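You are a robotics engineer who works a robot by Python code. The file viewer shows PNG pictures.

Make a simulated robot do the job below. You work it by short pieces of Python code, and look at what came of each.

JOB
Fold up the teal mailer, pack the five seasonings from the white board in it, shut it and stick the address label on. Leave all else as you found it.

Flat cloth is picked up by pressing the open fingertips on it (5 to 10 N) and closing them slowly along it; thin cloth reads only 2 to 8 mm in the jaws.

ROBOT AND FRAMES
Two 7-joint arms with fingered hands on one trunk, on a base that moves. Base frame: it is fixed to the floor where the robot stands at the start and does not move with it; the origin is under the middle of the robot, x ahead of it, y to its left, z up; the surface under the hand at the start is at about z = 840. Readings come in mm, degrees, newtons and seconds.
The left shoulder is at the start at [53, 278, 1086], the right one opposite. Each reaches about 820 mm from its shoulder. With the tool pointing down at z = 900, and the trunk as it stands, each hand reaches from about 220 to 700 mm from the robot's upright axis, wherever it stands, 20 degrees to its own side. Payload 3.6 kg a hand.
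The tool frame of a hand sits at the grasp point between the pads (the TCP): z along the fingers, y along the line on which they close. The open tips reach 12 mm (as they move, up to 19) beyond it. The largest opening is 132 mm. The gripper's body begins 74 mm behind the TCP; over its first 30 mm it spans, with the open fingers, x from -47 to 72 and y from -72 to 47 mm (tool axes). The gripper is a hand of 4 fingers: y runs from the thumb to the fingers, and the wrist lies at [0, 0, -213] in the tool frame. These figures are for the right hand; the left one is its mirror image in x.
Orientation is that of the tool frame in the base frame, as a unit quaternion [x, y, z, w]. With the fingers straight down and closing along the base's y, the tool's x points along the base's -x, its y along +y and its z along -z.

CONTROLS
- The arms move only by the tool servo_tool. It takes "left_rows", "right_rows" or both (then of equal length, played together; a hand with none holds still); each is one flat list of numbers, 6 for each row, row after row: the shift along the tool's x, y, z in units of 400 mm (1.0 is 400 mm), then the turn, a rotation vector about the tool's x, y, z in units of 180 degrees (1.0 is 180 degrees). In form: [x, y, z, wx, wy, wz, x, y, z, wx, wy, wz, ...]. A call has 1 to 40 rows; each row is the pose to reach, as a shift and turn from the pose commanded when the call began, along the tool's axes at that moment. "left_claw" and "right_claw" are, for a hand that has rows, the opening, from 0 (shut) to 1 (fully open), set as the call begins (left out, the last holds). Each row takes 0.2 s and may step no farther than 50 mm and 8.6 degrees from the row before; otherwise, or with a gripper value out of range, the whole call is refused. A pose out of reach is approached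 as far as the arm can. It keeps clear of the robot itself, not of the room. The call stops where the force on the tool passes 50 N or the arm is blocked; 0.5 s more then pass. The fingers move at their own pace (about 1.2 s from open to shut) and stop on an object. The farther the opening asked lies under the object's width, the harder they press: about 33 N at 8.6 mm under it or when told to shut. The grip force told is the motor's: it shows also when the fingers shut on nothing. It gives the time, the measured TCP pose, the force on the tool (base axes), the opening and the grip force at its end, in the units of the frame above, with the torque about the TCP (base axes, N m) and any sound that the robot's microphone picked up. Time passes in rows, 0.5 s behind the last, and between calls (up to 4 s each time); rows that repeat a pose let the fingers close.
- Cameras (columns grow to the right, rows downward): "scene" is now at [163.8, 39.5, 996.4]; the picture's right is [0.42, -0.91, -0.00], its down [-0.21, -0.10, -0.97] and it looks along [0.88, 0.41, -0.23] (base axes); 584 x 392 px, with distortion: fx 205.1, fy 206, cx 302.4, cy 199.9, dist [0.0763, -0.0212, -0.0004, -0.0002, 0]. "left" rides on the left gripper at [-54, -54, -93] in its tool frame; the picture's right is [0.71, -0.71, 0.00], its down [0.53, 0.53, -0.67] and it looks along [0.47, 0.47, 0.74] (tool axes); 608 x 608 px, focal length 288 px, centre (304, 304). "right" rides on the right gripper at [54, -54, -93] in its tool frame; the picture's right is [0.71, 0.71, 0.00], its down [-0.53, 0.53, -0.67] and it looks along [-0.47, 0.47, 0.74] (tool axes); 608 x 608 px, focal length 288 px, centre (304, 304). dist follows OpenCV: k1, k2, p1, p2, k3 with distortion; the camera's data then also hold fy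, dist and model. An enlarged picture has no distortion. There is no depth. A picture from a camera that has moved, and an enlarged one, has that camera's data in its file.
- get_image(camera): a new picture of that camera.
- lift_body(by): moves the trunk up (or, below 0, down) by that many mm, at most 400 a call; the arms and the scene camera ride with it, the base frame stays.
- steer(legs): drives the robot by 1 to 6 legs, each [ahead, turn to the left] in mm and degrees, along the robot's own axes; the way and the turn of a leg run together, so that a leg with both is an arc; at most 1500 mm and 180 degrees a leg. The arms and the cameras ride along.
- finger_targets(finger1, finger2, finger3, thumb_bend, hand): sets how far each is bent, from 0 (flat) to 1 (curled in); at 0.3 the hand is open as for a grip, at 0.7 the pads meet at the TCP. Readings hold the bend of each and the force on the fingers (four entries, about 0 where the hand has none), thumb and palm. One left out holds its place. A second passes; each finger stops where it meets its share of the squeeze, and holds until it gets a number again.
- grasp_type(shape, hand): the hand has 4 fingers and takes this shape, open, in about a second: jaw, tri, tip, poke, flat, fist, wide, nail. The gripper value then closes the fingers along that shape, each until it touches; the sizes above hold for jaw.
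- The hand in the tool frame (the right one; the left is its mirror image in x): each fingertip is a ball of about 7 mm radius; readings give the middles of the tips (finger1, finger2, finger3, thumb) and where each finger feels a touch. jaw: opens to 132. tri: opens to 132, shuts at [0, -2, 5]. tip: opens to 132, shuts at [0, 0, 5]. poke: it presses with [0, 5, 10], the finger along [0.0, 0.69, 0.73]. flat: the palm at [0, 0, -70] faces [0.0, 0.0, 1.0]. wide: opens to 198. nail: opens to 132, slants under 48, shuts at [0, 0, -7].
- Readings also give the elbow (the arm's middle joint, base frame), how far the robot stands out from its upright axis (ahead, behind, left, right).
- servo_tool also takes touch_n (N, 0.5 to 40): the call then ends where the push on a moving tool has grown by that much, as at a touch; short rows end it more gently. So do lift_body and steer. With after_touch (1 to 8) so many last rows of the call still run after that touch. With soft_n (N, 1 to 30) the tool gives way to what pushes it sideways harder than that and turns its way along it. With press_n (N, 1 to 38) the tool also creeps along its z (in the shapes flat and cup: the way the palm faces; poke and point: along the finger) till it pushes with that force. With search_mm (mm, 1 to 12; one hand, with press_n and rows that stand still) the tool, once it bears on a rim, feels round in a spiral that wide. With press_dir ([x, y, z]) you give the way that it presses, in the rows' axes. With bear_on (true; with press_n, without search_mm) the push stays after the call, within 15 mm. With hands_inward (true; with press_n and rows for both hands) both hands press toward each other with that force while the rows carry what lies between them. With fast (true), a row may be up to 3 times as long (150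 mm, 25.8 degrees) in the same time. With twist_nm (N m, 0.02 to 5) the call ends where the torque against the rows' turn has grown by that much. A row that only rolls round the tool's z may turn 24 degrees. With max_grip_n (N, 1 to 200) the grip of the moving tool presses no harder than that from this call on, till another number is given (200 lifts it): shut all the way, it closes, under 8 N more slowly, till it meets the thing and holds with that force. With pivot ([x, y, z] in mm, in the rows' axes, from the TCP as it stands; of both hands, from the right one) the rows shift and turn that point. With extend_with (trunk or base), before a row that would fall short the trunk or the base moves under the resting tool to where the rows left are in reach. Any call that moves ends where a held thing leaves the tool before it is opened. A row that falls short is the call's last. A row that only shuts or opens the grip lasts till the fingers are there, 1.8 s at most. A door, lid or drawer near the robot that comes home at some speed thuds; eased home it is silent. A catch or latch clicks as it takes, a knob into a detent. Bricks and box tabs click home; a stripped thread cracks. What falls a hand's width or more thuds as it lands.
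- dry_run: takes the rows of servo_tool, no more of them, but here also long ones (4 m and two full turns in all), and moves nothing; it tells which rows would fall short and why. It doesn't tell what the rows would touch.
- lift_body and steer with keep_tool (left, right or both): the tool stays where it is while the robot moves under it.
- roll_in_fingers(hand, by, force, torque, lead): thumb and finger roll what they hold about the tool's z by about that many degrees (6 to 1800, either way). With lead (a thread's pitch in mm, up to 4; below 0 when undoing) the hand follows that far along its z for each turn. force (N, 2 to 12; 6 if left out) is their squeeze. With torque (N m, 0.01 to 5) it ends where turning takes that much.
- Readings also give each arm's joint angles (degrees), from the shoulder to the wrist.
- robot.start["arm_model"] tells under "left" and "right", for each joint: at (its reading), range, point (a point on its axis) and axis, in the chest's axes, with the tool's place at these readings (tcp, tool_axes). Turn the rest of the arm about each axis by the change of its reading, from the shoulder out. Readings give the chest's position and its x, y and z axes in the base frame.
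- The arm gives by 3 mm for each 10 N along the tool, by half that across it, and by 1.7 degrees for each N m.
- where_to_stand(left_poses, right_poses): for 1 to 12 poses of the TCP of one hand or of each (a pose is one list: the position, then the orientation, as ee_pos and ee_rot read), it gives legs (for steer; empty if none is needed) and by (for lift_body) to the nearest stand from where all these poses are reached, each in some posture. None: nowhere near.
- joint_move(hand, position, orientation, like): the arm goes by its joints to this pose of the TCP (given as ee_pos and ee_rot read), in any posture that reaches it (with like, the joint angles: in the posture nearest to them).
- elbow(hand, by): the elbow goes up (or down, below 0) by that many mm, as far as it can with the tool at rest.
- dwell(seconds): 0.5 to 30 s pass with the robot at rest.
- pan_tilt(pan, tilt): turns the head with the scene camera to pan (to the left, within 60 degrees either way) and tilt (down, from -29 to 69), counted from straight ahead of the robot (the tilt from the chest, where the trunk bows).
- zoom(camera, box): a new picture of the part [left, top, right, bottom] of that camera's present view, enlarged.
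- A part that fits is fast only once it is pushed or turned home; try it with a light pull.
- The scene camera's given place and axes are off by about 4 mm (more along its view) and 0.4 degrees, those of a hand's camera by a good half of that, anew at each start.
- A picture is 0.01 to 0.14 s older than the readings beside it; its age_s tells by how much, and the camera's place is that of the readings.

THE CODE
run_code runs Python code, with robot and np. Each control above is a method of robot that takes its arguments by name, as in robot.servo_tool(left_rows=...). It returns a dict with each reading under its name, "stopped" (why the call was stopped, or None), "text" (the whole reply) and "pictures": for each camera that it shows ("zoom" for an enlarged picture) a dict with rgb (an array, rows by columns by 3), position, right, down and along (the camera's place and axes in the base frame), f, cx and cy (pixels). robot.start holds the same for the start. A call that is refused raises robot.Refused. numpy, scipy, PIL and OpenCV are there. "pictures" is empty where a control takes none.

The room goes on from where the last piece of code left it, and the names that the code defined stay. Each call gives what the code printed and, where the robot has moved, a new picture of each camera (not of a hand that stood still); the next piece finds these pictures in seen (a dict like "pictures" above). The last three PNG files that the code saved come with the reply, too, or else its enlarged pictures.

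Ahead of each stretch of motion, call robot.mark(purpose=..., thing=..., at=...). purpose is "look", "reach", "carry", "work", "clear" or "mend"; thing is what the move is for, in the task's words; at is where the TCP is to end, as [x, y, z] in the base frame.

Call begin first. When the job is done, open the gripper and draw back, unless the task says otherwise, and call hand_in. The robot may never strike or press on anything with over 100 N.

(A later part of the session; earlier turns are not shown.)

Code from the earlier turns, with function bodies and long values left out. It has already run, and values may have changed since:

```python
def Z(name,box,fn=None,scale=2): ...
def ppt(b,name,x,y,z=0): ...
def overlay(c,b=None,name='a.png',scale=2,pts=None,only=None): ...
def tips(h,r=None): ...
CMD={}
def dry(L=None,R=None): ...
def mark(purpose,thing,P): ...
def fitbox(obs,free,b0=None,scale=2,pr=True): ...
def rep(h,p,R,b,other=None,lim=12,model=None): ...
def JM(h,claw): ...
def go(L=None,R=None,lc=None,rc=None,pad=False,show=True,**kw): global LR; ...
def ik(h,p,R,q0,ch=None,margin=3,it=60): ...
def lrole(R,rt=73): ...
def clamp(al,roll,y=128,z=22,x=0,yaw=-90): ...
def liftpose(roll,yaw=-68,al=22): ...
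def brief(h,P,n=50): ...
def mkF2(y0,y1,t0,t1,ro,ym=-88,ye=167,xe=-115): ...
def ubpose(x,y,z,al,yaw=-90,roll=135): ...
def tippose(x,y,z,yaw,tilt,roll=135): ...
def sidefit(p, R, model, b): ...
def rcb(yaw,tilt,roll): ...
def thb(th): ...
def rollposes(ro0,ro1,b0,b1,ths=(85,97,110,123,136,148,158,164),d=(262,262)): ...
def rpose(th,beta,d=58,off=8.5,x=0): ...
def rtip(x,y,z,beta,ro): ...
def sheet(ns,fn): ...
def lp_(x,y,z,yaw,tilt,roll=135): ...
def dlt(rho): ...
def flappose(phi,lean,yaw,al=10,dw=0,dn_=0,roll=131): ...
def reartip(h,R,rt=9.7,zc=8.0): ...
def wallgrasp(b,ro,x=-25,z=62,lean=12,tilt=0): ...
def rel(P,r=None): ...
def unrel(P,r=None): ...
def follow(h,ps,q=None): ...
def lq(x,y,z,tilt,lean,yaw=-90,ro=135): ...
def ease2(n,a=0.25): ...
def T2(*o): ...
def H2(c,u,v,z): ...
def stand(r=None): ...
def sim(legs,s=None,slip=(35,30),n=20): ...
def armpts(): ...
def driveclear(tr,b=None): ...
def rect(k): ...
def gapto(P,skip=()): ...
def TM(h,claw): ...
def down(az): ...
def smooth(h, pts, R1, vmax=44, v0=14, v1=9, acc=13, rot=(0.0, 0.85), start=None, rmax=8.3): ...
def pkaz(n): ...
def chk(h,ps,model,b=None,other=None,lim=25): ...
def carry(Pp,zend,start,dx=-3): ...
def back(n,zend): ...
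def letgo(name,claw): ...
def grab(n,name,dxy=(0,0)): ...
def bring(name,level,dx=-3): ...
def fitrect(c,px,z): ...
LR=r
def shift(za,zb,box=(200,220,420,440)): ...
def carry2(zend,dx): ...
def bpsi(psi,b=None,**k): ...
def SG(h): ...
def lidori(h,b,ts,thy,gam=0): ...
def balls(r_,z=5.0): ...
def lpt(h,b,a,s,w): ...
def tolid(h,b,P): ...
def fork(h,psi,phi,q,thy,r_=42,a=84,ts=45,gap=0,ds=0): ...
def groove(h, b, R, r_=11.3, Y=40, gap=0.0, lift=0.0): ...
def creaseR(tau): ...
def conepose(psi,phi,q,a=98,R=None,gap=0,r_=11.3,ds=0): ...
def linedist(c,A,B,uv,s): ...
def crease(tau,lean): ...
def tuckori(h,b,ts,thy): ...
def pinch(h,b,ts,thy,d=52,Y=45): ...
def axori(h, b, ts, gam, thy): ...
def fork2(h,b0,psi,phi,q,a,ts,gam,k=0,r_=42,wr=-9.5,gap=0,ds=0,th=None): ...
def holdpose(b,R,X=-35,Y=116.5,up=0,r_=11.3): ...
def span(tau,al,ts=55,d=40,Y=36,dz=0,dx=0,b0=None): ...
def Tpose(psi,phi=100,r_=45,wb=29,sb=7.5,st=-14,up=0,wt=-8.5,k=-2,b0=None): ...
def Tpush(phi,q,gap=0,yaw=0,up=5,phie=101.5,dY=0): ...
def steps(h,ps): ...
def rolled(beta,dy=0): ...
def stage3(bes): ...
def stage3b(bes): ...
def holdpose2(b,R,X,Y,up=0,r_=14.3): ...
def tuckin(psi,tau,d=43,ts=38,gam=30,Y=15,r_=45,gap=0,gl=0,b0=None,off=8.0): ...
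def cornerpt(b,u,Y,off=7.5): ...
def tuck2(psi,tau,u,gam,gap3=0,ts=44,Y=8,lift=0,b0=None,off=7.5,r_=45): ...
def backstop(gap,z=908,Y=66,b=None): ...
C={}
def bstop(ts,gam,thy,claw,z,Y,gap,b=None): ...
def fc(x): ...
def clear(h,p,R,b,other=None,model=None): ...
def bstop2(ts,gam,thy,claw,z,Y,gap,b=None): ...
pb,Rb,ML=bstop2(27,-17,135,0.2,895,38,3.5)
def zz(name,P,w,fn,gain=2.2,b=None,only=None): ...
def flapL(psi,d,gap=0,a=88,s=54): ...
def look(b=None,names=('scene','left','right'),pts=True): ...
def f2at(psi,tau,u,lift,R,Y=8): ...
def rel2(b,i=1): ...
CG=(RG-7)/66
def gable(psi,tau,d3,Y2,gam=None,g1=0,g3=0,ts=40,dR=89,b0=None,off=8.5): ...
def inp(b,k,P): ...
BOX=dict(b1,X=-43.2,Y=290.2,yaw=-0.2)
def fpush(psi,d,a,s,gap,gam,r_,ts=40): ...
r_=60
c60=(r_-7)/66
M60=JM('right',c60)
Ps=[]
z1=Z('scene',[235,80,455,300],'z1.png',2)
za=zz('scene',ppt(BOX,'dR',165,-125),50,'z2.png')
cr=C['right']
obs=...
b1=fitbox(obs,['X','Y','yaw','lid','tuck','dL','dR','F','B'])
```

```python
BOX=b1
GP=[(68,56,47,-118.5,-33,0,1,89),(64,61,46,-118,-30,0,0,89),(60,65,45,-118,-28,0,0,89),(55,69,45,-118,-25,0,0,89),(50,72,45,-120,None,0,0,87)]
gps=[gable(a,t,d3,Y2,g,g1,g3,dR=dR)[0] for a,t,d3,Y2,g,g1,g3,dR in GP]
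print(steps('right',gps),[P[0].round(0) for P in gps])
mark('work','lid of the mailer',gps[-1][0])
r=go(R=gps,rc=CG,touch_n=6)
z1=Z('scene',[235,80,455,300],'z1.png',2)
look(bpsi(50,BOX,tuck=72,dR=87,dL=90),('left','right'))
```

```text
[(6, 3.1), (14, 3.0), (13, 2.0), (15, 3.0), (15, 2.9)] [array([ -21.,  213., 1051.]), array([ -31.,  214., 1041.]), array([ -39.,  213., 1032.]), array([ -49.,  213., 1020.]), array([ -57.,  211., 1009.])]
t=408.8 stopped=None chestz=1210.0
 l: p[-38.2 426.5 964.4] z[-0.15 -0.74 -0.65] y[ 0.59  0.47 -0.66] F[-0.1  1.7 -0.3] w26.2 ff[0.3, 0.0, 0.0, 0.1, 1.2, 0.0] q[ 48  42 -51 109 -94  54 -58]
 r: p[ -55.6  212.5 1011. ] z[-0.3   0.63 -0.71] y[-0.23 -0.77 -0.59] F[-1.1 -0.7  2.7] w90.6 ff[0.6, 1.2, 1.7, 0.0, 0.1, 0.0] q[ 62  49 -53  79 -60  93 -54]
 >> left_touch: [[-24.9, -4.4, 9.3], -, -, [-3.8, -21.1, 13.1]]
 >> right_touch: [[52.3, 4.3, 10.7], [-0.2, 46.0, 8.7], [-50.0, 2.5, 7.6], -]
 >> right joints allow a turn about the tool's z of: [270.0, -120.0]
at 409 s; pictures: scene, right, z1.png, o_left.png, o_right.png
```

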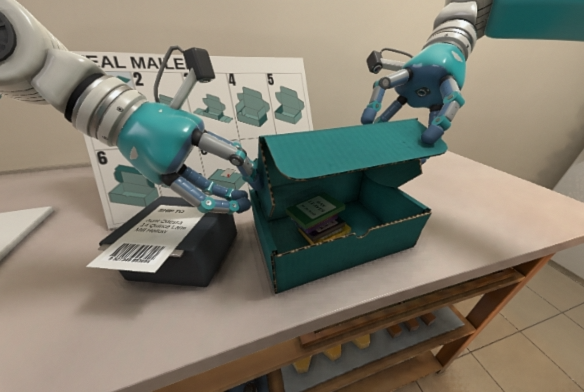

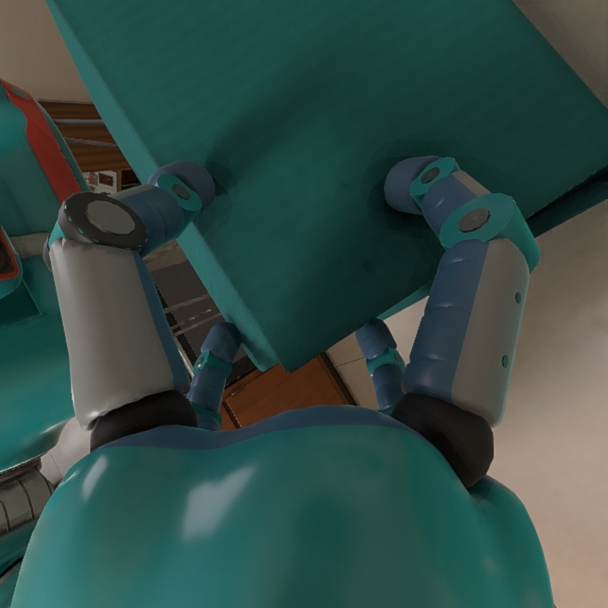

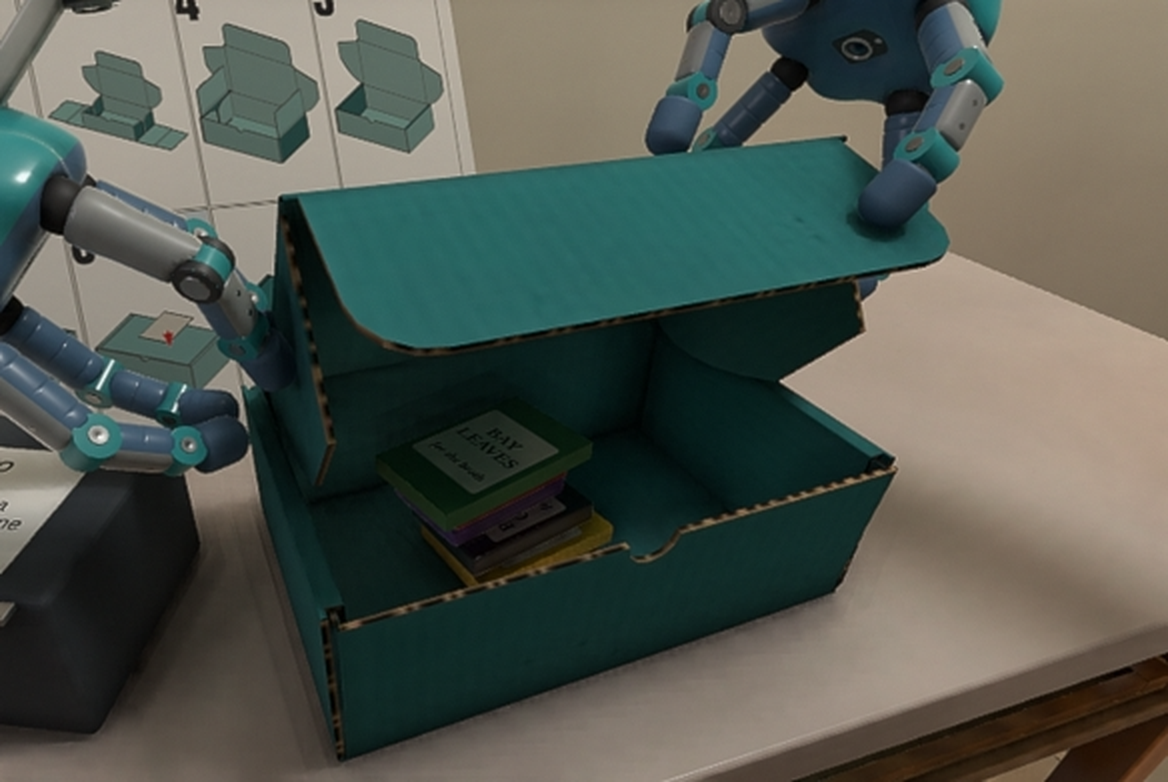

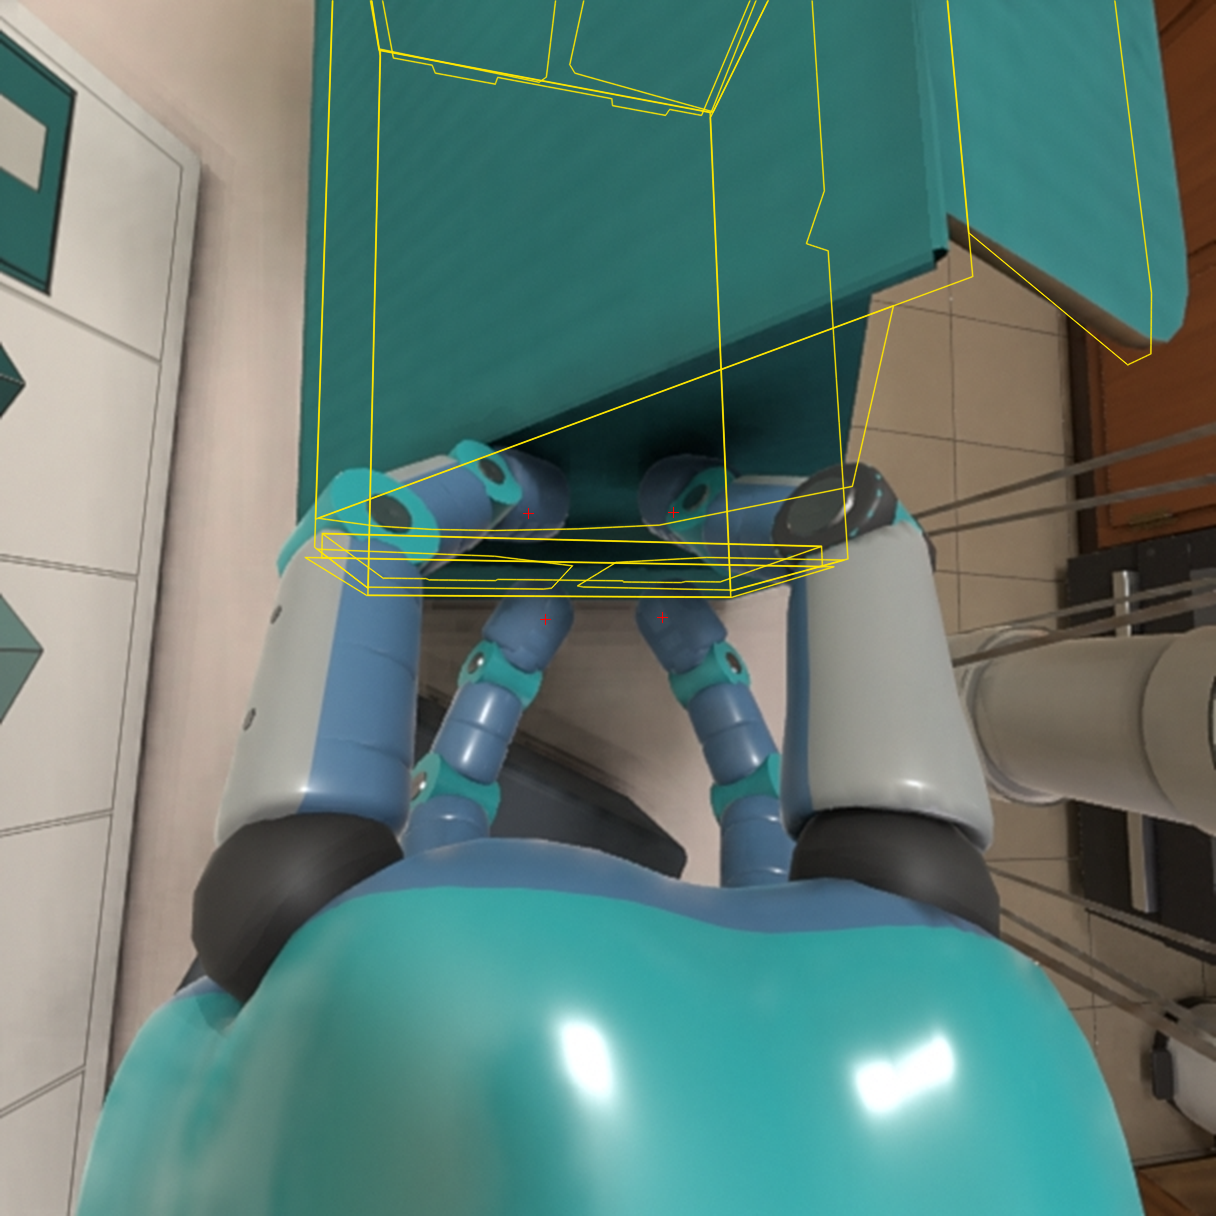

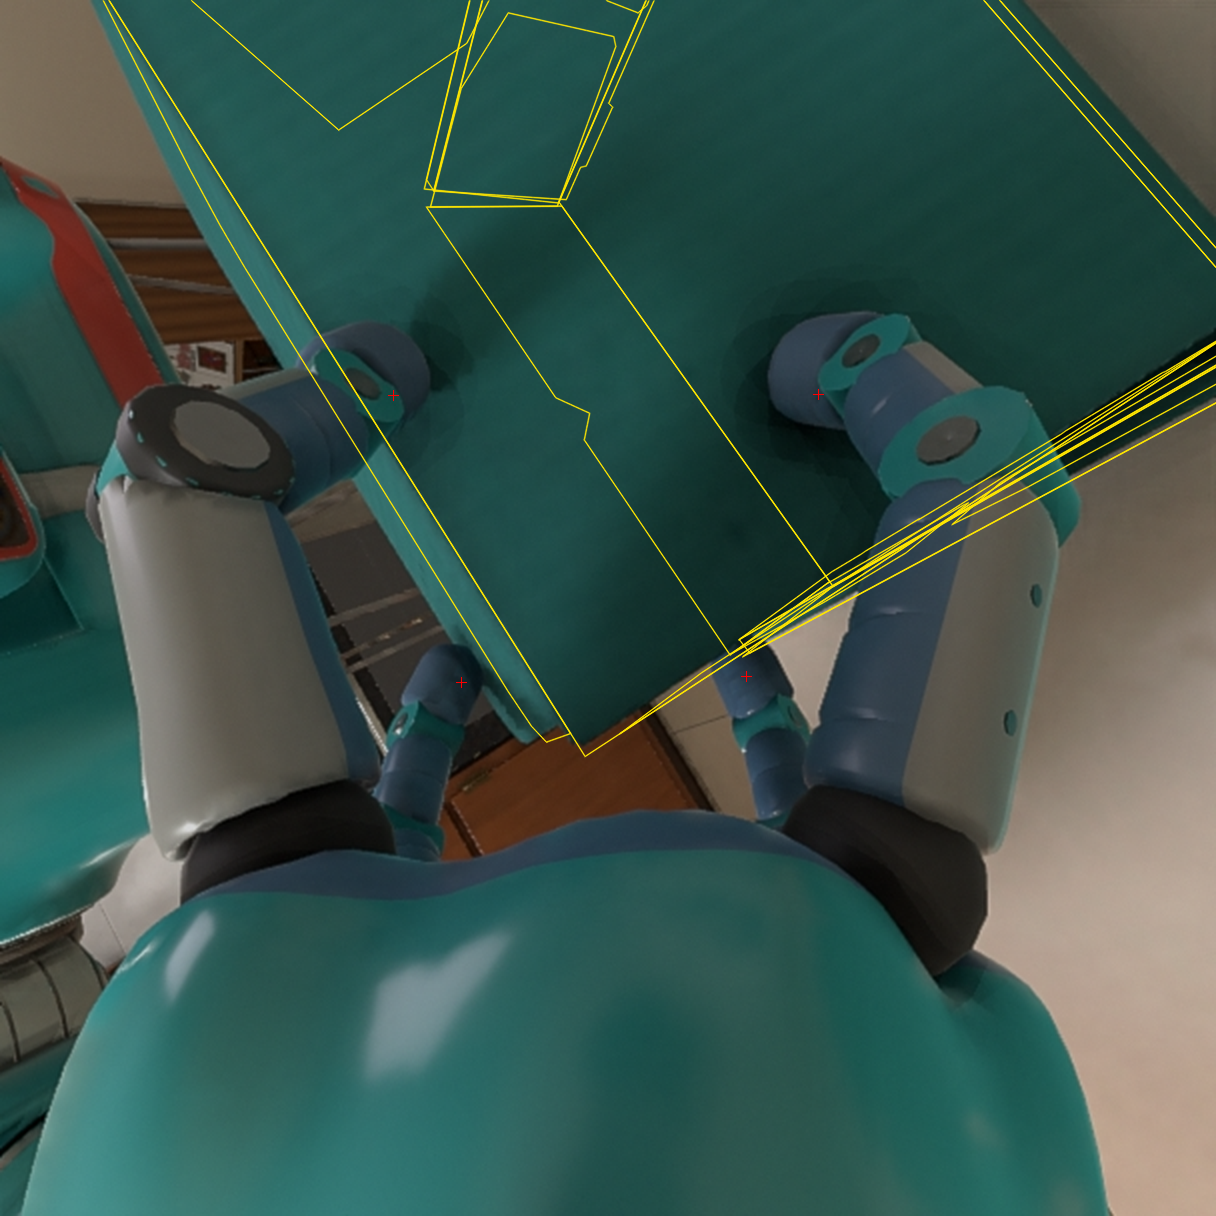

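```python
GP=[(47,76,45,-118.5,None,0,0,87),(43.5,83,45,-119,None,-0.5,0,87)]
gps=[gable(a,t,d3,Y2,g,g1,g3,dR=dR)[0] for a,t,d3,Y2,g,g1,g3,dR in GP]
print(steps('right',gps))
r=go(R=gps,touch_n=6)
z1=Z('scene',[235,80,455,300],'z1.png',2)
look(bpsi(43.5,BOX,tuck=83,dR=87,dL=90),('left','right'))
```

```text
[(8, 3.9), (10, 4.5)]
t=410.1 stopped=None chestz=1210.2
 l: p[-38.1 426.6 964.5] z[-0.14 -0.74 -0.65] y[ 0.59  0.46 -0.66] F[-0.1  2.9 -0.8] w27.9 ff[0.5, 0.0, 0.0, 0.0, 1.8, 0.0] q[ 48  42 -51 109 -94  54 -58]
 r: p[-59.3 213.9 994.8] z[-0.19  0.64 -0.75] y[-0.14 -0.77 -0.62] F[-1.6 -2.8  3.3] w90.2 ff[1.1, 1.3, 2.3, 0.0, 0.0, 0.0] q[ 59  53 -52  87 -63  84 -58]
 >> left_touch: [[-25.4, -3.7, 8.8], -, -, [-4.8, -21.3, 11.9]]
 >> right_touch: [[52.1, 3.9, 11.4], [0.0, 48.0, 8.6], [-46.8, 1.6, 7.3], -]
 >> right joints allow a turn about the tool's z of: [280.0, -120.0]
at 410 s; pictures: scene, right, z1.png, o_left.png, o_right.png
```

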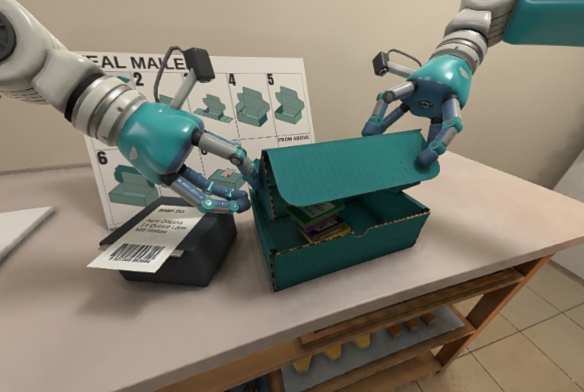

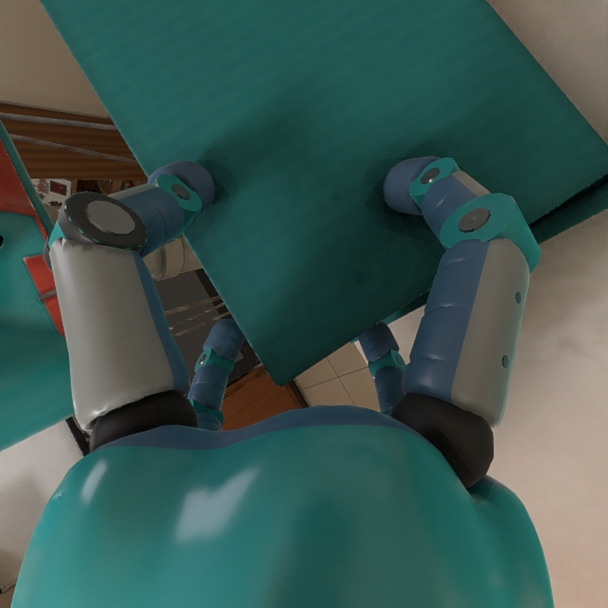

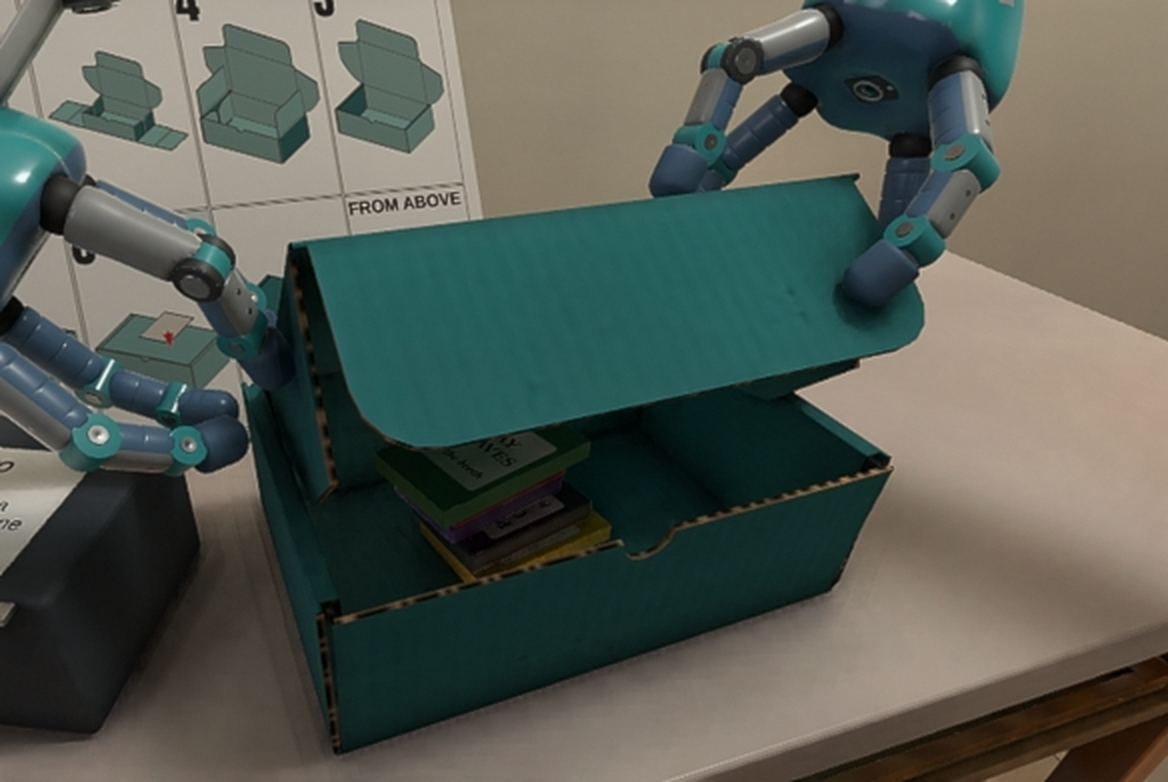

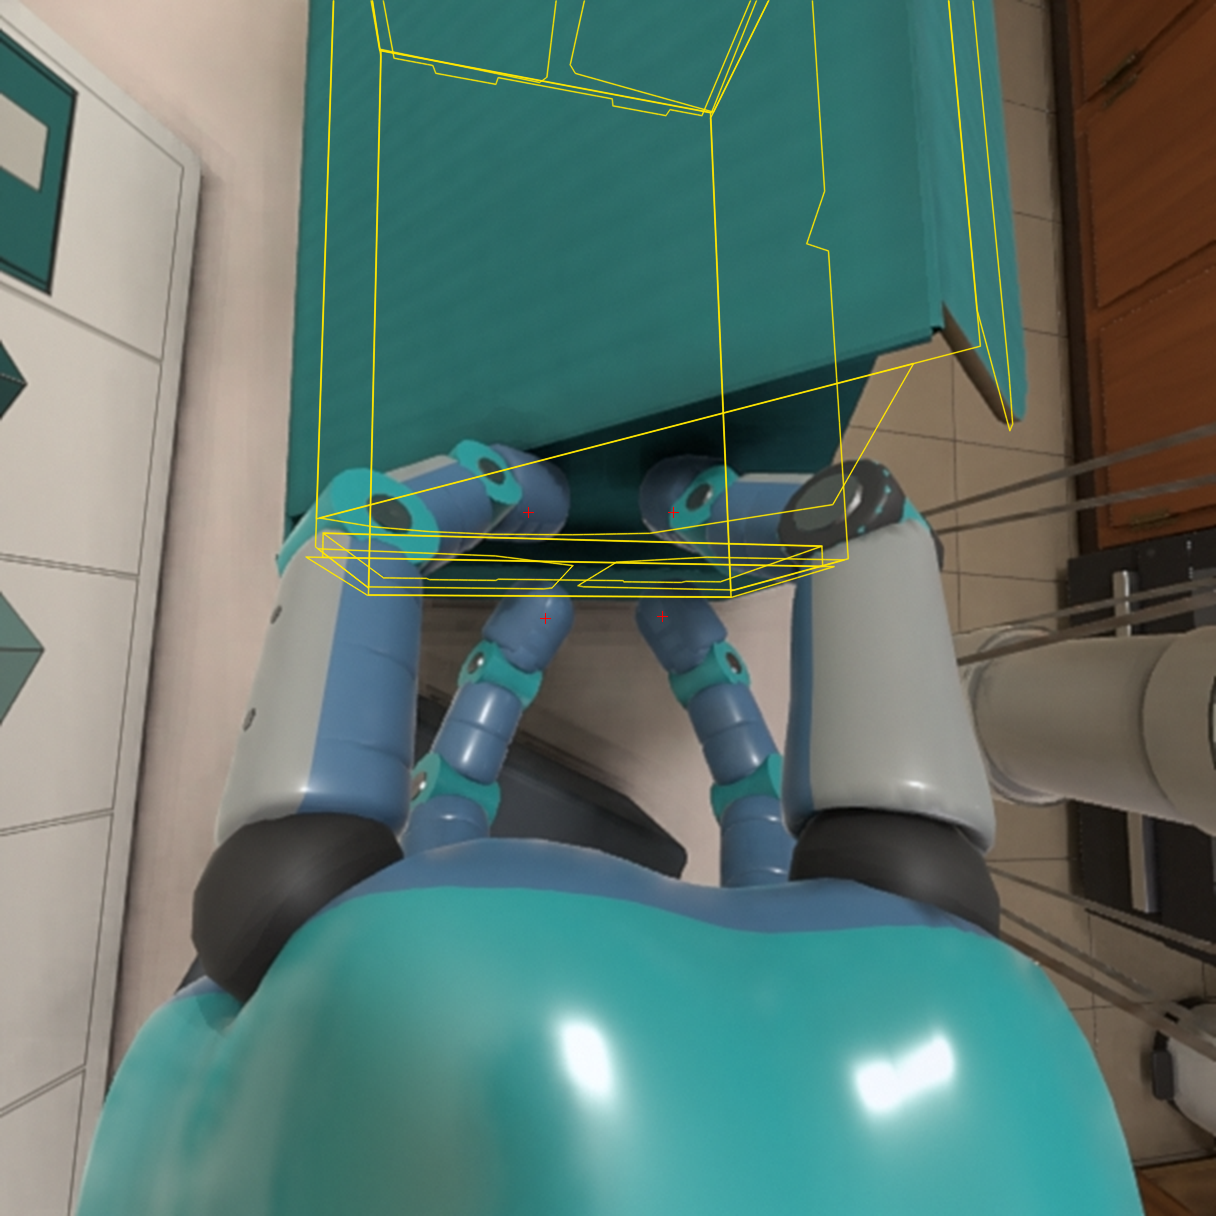

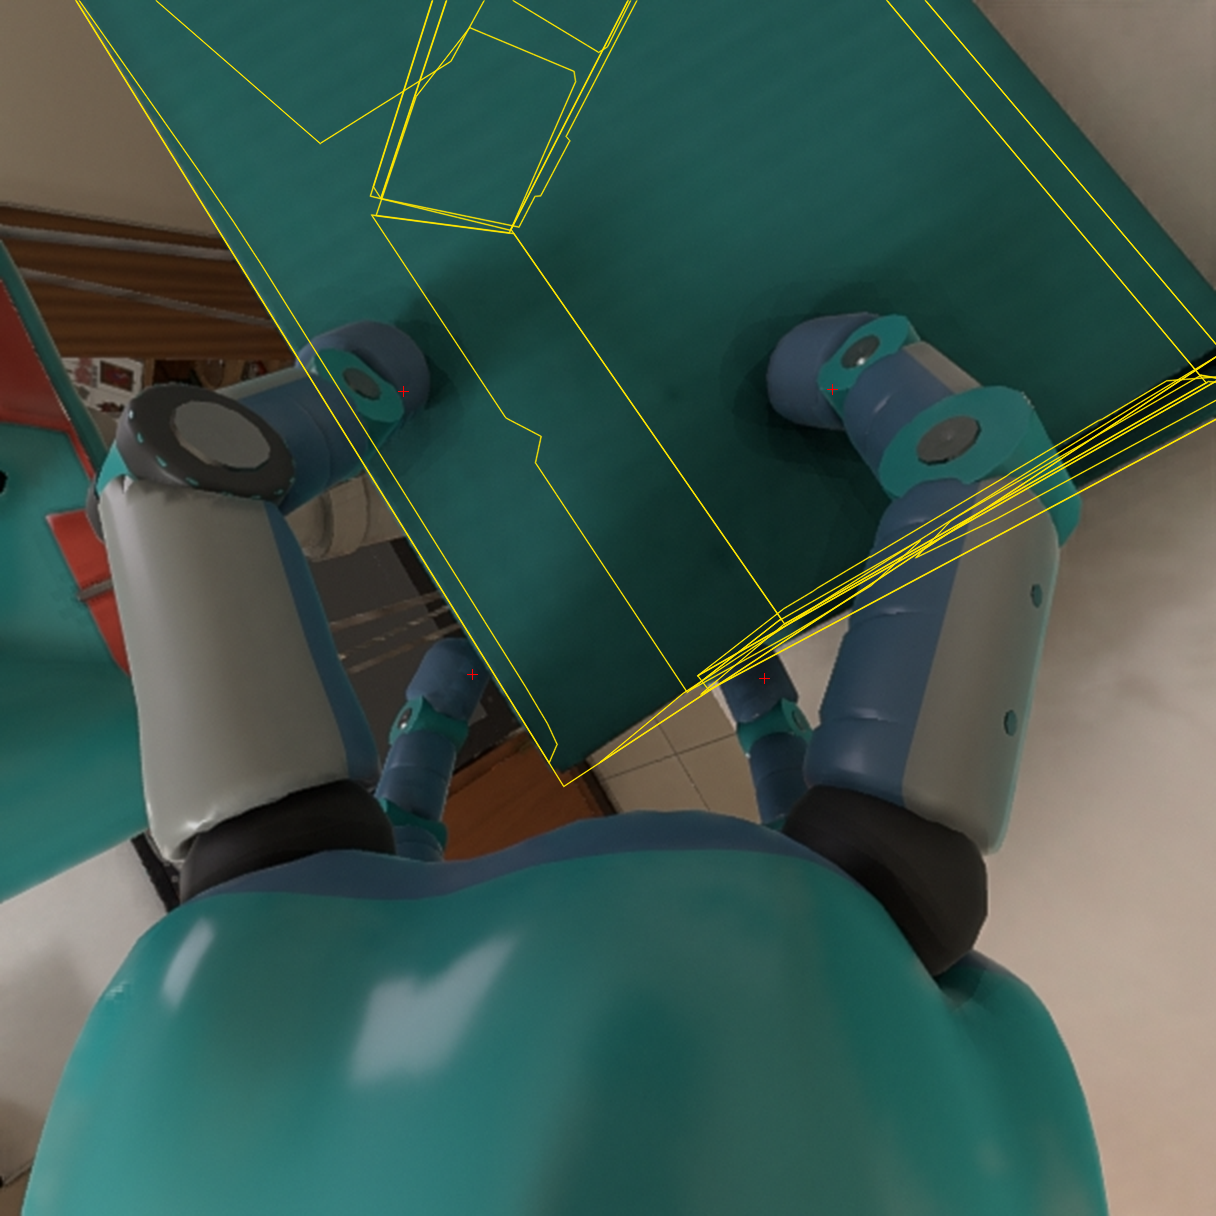

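```python
cr=C['right'];cl=C['left']
obs=[(z1,(336,752),('F',-76,116.5,-1.5)),(z1,(329,621),('F',-153,116.5)),(z1,(892,467),('F',-153,-116.5)),(z1,(833,587),('F',-76,-116.5,-1.5)),
(z1,(332,490),('dL',270,176.5)),(z1,(859,366),('dR',270,-176.5)),
(z1,(288,245),('lid',300.7,109,-1.5)),(z1,(857,175),('lid',300.7,-109,-1.5)),(z1,(428,446),('tuck',371.3,85)),(z1,(903,350),('tuck',371.3,-85)),
(cr,(560+6,772+8),('lid',300.7,-109,-1.5)),(cl,(935,335),('lid',300.7,109,-1.5)),(cl,(1015,423),('tuck',366,98))]
b1=fitbox(obs,['X','Y','yaw','lid','tuck','dL','dR','F','B'])
print('psi',180-b1['lid']-b1['B'],'f2 in flap',inp(b1,'dR',tips('right')[1])-[153.5,-109,0],'f3 in tuck',inp(b1,'tuck',tips('right')[2])-[300.7,0,0],'lid',inp(b1,'lid',tips('right'))-[153.5,0,0])
_=overlay(z1,b1,'o1.png',2,tips('right'));_=overlay(cl,b1,'o2.png',2)
```

```text
{'X': -40.4, 'Y': 294.1, 'yaw': -0.5, 'lid': 47.1, 'tuck': 78.1, 'dL': 92.1, 'dR': 85.0, 'F': 85.0, 'B': 89.6} res [ 4. -2. -2. -2.  1.  2. -5.  7. -2. -9.  1.  2. -4. -0. -1.  2. -1.  5. -5.  3.  5.  5.  1.  1.  3. -3.]
psi 43.30000000000001 f2 in flap [100.2 -43.8  -5.5] f3 in tuck [ 41.6 -77.7  -6.5] lid [[  72.7  -75.6  -10.3]
 [ 100.2 -118.3   43.1]
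 [ 162.1  -77.7   39.4]
 [ 134.5  -37.1  -13.4]]
at 410 s; pictures: o1.png, o2.png
```

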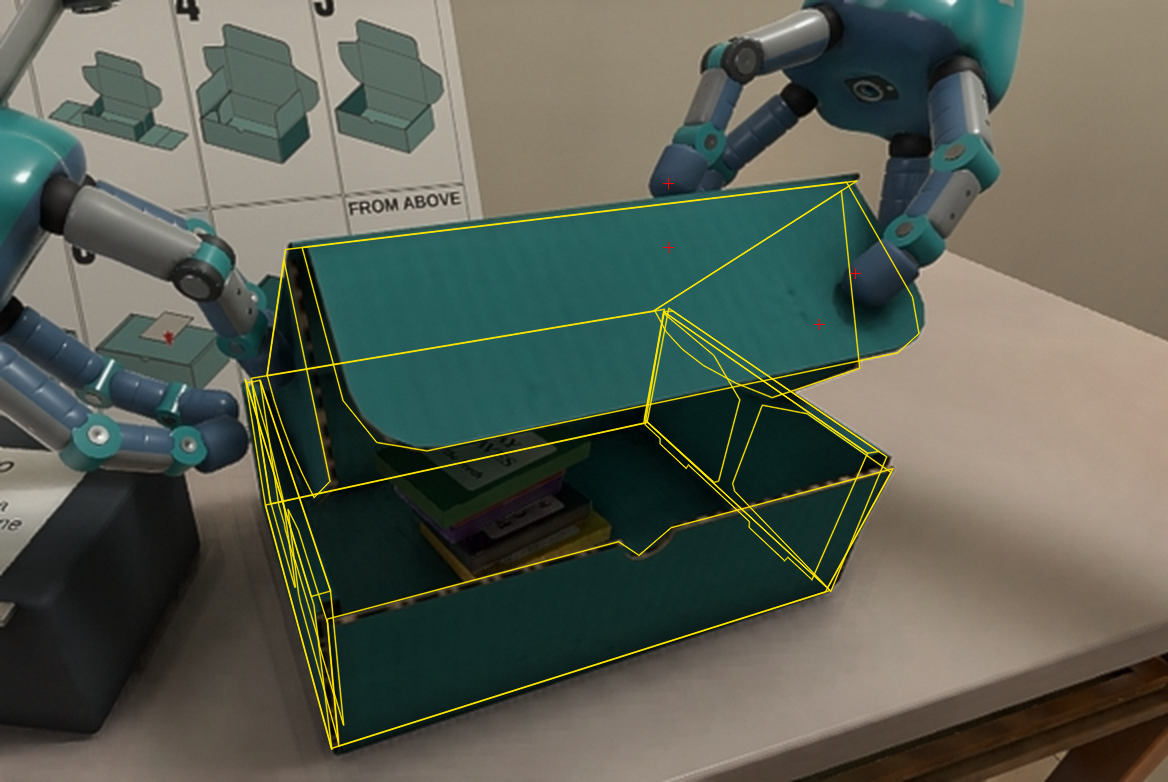

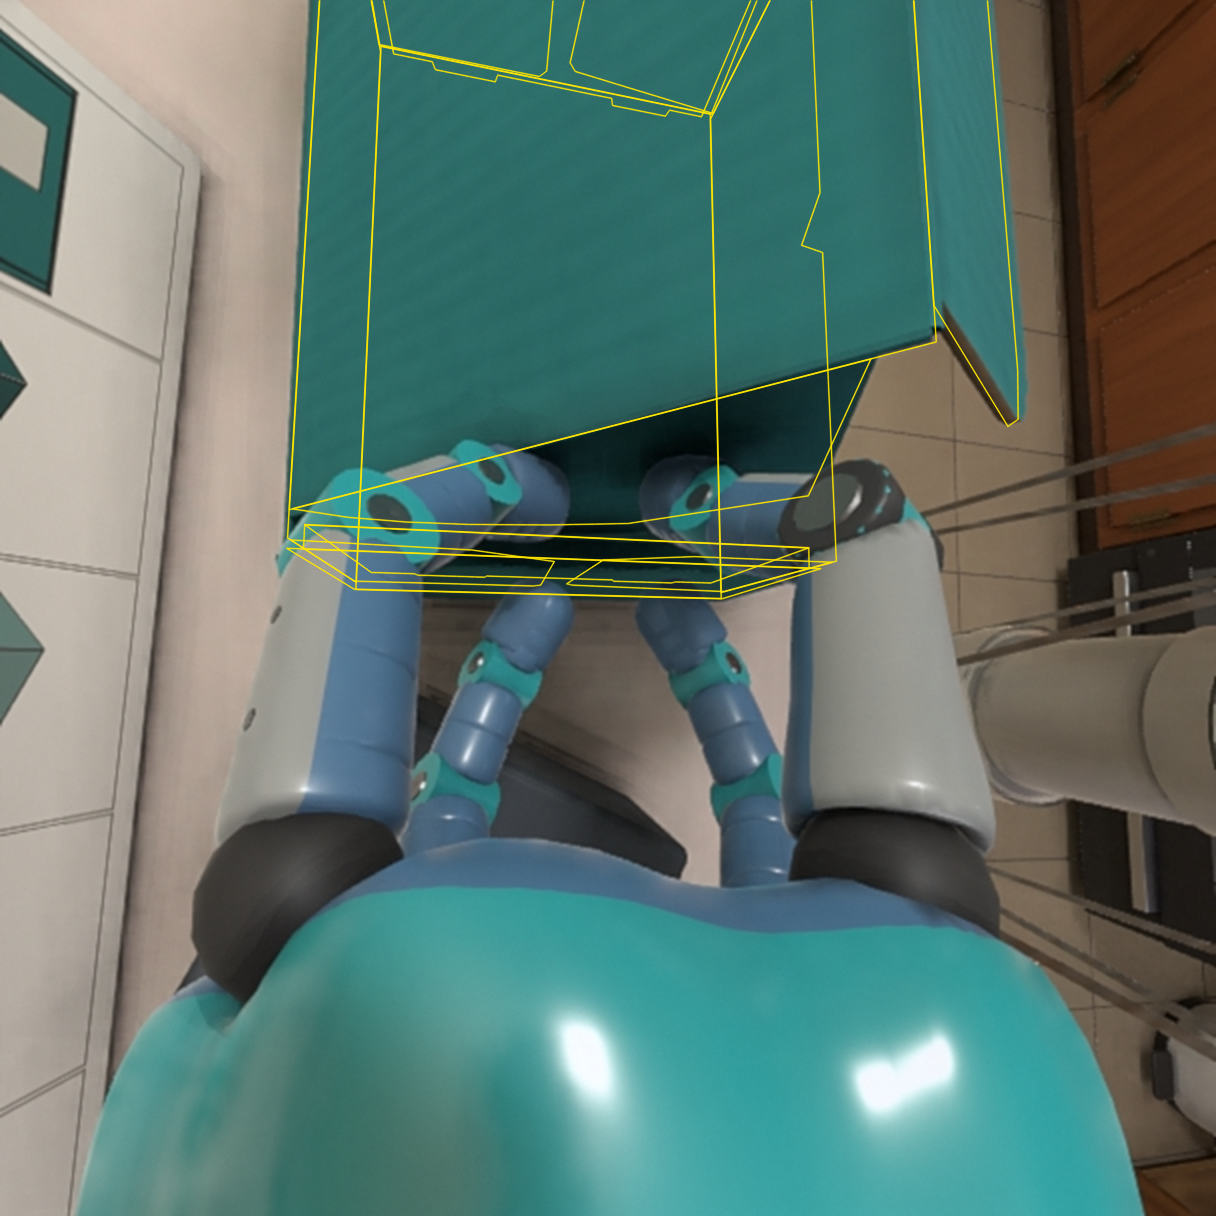

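```python
BOX=dict(b1,X=-40.8,yaw=-0.3)
GP=[(42,84,44,-123,None,0,0,87),(40,90,45,-128,None,-0.5,0,87),(37.5,96,45,-131.5,None,-1,0,87),(35,103,45,-132,None,-1.5,0,88),(33,109,45,-132,None,-1.5,0,88)]
gps=[gable(a,t,d3,Y2,g,g1,g3,dR=dR)[0] for a,t,d3,Y2,g,g1,g3,dR in GP]
print(steps('right',gps),[P[0].round(0) for P in gps])
Rl=axori('left',BOX,38,4,135)
def lidL(psi,gap,a=122,Y=40):
    b=bpsi(psi,BOX,tuck=100,dL=89,dR=88);return (ppt(b,'lid',153.5+a,Y,-9-gap)-Rl@balls(20.2)[2],Rl),b
for psi,g in((34,16),(24,0),(10,0),(0,0)):
    P,b=lidL(psi,g);print(psi,P[0].round(0),rep('left',*P,b,model=ML,lim=20),ik('left',*P,LR['left_joint angles'])[0].round(0),clear('left',*P,None,gps[-1],ML)[0]['hand'].min().round(0))
Pe=lidL(34,16)[0];p0=CMD['left'][0]
Ls=smooth('left',[p0+[0,9,6],(-42,432,1005),(-46,385,1030),Pe[0]],Rl,v0=8,v1=8,acc=9,vmax=30,rot=(0.15,0.9))
print(steps('left',Ls));n=len(Ls)
for i,P in enumerate(Ls): print(rep('left',*P,bpsi(44-10*(i+1)/n+2,BOX,tuck=85),model=ML,lim=20))
_=dry(L=Ls,R=gps)
```

```text
[(6, 1.6), (9, 3.0), (8, 2.6), (8, 2.3), (6, 1.7)] [array([-61., 208., 989.]), array([-61., 203., 982.]), array([-60., 199., 974.]), array([-58., 199., 967.]), array([-55., 199., 961.])]
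34 [ -65.  349. 1004.] lid/f3d:-7.3 lid/f3m:-6.7 tuck/f3m:-5.6 tuck/f3d:-1.7 lid/thd:-1.4 tuck/f3p:-0.0 tuck/thd:-0.0 [  66.   31.  -61.  111. -116.   64.  -35.] 107.0
24 [-86. 349. 973.] tuck/f3m:-8.3 tuck/f3d:-7.3 tuck/thd:-7.3 lid/f2d:-7.0 lid/thd:-5.1 lid/f2m:-3.8 lid/f3m:-2.4 [  62.   29.  -64.  113. -123.   64.  -33.] 104.0
10 [-96. 349. 945.] tuck/f3m:-7.9 lid/f2d:-7.3 tuck/f3d:-7.3 lid/f3m:-6.6 lid/f3d:-5.6 lid/thd:-4.7 tuck/thd:-4.7 [  58.   28.  -66.  113. -127.   63.  -32.] 107.0
0 [-100.  349.  924.] lid/f2d:-7.3 tuck/f3d:-5.9 lid/f3d:-4.6 lid/f3m:-4.6 lid/f2m:-4.2 tuck/f3m:-4.1 F/f3m:-2.4 [  56.   27.  -67.  112. -130.   61.  -33.] 112.0
[(8, 0.0), (15, 0.1), (24, 4.0), (28, 4.6), (28, 4.6), (24, 4.0), (16, 1.4), (8, 0.0)]
dL/f1d:8.3 dL/thd:9.0 lid/f1d:10.1 lid/thd:18.7
dL/thd:10.2 dL/f1d:10.9 lid/f1d:11.8 lid/thd:12.7
dL/thd:8.3 lid/thd:8.9 tuck/thd:18.5 lid/f1d:19.6
dL/f3d:5.7 lid/f3d:6.6 lid/thd:12.3 tuck/thd:14.1 dL/thd:14.8 tuck/f3d:16.7 lid/f2d:17.4
lid/f3d:2.8 tuck/f3d:8.0 dL/f3d:9.1 lid/f3m:11.3 tuck/f3m:14.0 dL/f3m:14.1 lid/thd:17.4
lid/f3d:-7.0 lid/f3m:0.5 tuck/f3m:1.2 tuck/f3d:1.7 lid/f3p:4.0 tuck/f3p:4.9 lid/thd:6.4
lid/f3m:-8.2 tuck/f3m:-7.7 lid/f3d:-7.3 tuck/f3d:-3.4 lid/thd:-3.3 tuck/thd:-1.7 tuck/f3p:0.2
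lid/f3m:-8.3 tuck/f3m:-8.3 lid/f3d:-7.3 lid/thd:-6.4 tuck/thd:-4.6 tuck/f3d:-4.1 lid/f2d:-1.5
every row is in reach
left fingertips at the last pose, as now bent (base frame): [[401.0, 257.0, 1010.0], [395.0, 278.0, 993.0], [368.0, 268.0, 991.0], [375.0, 247.0, 1008.0]]
right fingertips at the last pose, as now bent (base frame): [[496.0, 151.0, 955.0], [460.0, 95.0, 924.0], [399.0, 116.0, 960.0], [434.0, 171.0, 991.0]]
at 410 s; pictures: scene
```

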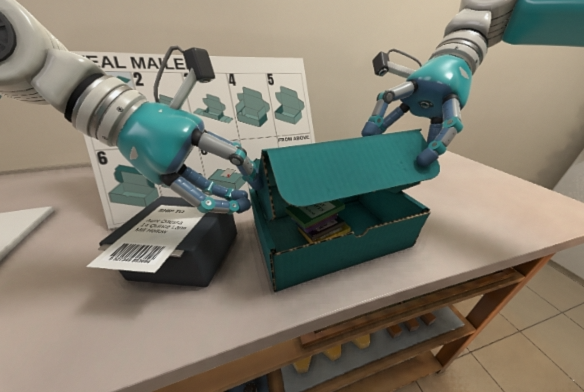

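```python
def lidL(psi,gap,a=122,Y=40):
    b=bpsi(psi,BOX,tuck=100,dL=89,dR=88);return (ppt(b,'lid',153.5+a,Y,-9-gap)-Rl@balls(20.2)[0],Rl),b
for psi,g in((35,14),(24,0),(10,0),(0,0)):
    P,b=lidL(psi,g);print(psi,P[0].round(0),rep('left',*P,b,model=ML,lim=20),ik('left',*P,LR['left_joint angles'])[0].round(0),clear('left',*P,None,gps[-1],ML)[0]['hand'].min().round(0))
Pe=lidL(35,14)[0]
Ls=smooth('left',[p0+[0,9,6],(-38,434,1008),(-38,385,1042),Pe[0]],Rl,v0=8,v1=8,acc=9,vmax=30,rot=(0.15,0.9))
print(steps('left',Ls));n=len(Ls)
for i,P in enumerate(Ls): print(rep('left',*P,bpsi(44-10*(i+1)/n+2,BOX,tuck=85),model=ML,lim=20))
_=dry(L=Ls,R=gps)
```

```text
35 [ -37.  326. 1024.] lid/f3d:14.2 lid/f3p:17.7 lid/f3m:18.4 tuck/f3p:18.9 tuck/f3m:19.6 [  70.   28.  -60.  103. -111.   64.  -40.] 86.0
24 [-59. 326. 993.] lid/f3d:0.2 lid/f3p:8.2 lid/f3m:8.9 tuck/f3p:9.4 tuck/f3m:10.1 lid/f2d:13.6 lid/thd:15.7 [  66.   27.  -62.  106. -117.   63.  -37.] 84.0
10 [-69. 326. 965.] lid/f3d:0.2 lid/f2d:7.1 lid/f3m:13.0 lid/f3p:13.4 tuck/f3p:15.0 tuck/f3m:15.7 lid/thd:17.3 [  63.   26.  -64.  106. -122.   62.  -36.] 80.0
0 [-73. 326. 944.] lid/f3d:0.2 lid/f2d:2.2 lid/f3m:13.3 lid/f2m:15.3 lid/f3p:16.5 lid/thd:17.7 tuck/f3d:18.0 [  60.   25.  -65.  105. -124.   61.  -37.] 82.0
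[(7, 0.0), (15, 0.0), (24, 2.9), (26, 3.9), (27, 3.9), (27, 3.9), (24, 3.4), (15, 0.8), (7, 0.0)]
dL/f1d:8.1 dL/thd:8.8 lid/f1d:10.0 lid/thd:18.8
dL/thd:10.6 dL/f1d:11.2 lid/f1d:12.2 lid/thd:13.2
dL/thd:11.6 lid/thd:12.2
dL/f3d:17.1 lid/f3d:17.8 lid/thd:18.7
lid/f3d:14.5 dL/f3d:16.0 tuck/f3d:18.1
lid/f3d:17.8
lid/f3d:15.9 lid/f3p:19.1 lid/f3m:19.8
lid/f3d:12.9 lid/f3p:15.6 lid/f3m:16.3 tuck/f3p:16.9 tuck/f3m:17.6
lid/f3d:12.1 lid/f3p:15.1 lid/f3m:15.8 tuck/f3p:16.6 tuck/f3m:17.3
every row is in reach
left fingertips at the last pose, as now bent (base frame): [[435.0, 245.0, 1030.0], [428.0, 267.0, 1012.0], [402.0, 257.0, 1011.0], [409.0, 235.0, 1028.0]]
right fingertips at the last pose, as now bent (base frame): [[496.0, 151.0, 955.0], [460.0, 95.0, 924.0], [399.0, 116.0, 960.0], [434.0, 171.0, 991.0]]
at 410 s; pictures: scene
```

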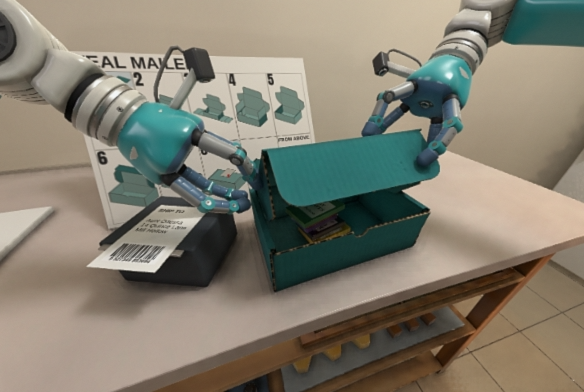

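```python
mark('work','tuck flap of the mailer',gps[-1][0])
r=go(L=Ls,R=gps)
z1=Z('scene',[235,110,455,300],'z1.png',2)
look(bpsi(33,BOX,tuck=104,dR=87,dL=88),('left','right'))
```

```text
t=412.4 stopped=None chestz=1210.0
 l: p[ -37.2  328.4 1024.4] z[ 0.05 -0.62 -0.78] y[ 0.74  0.55 -0.39] F[-0.2  1.1 -0.4] w25.7 ff[0.0, 0.0, 0.0, 0.0, 0.0, 0.0] q[  70   28  -59  103 -111   64  -40]
 r: p[-52.  200.8 965.5] z[-0.03  0.64 -0.76] y[-0.03 -0.77 -0.64] F[-2.2  0.2  5.5] w90.8 ff[3.7, 1.2, 3.6, 0.0, 0.0, 0.0] q[ 52  56 -50  91 -69  75 -65]
 >> right_touch: [[53.0, 4.1, 12.0], [4.3, 52.8, 13.2], [-48.9, 1.5, 7.5], -]
 >> left joints allow a turn about the tool's z of: [140.0, -240.0]
 >> right joints allow a turn about the tool's z of: [290.0, -110.0]
at 412 s; pictures: scene, right, left, z1.png, o_left.png, o_right.png
```

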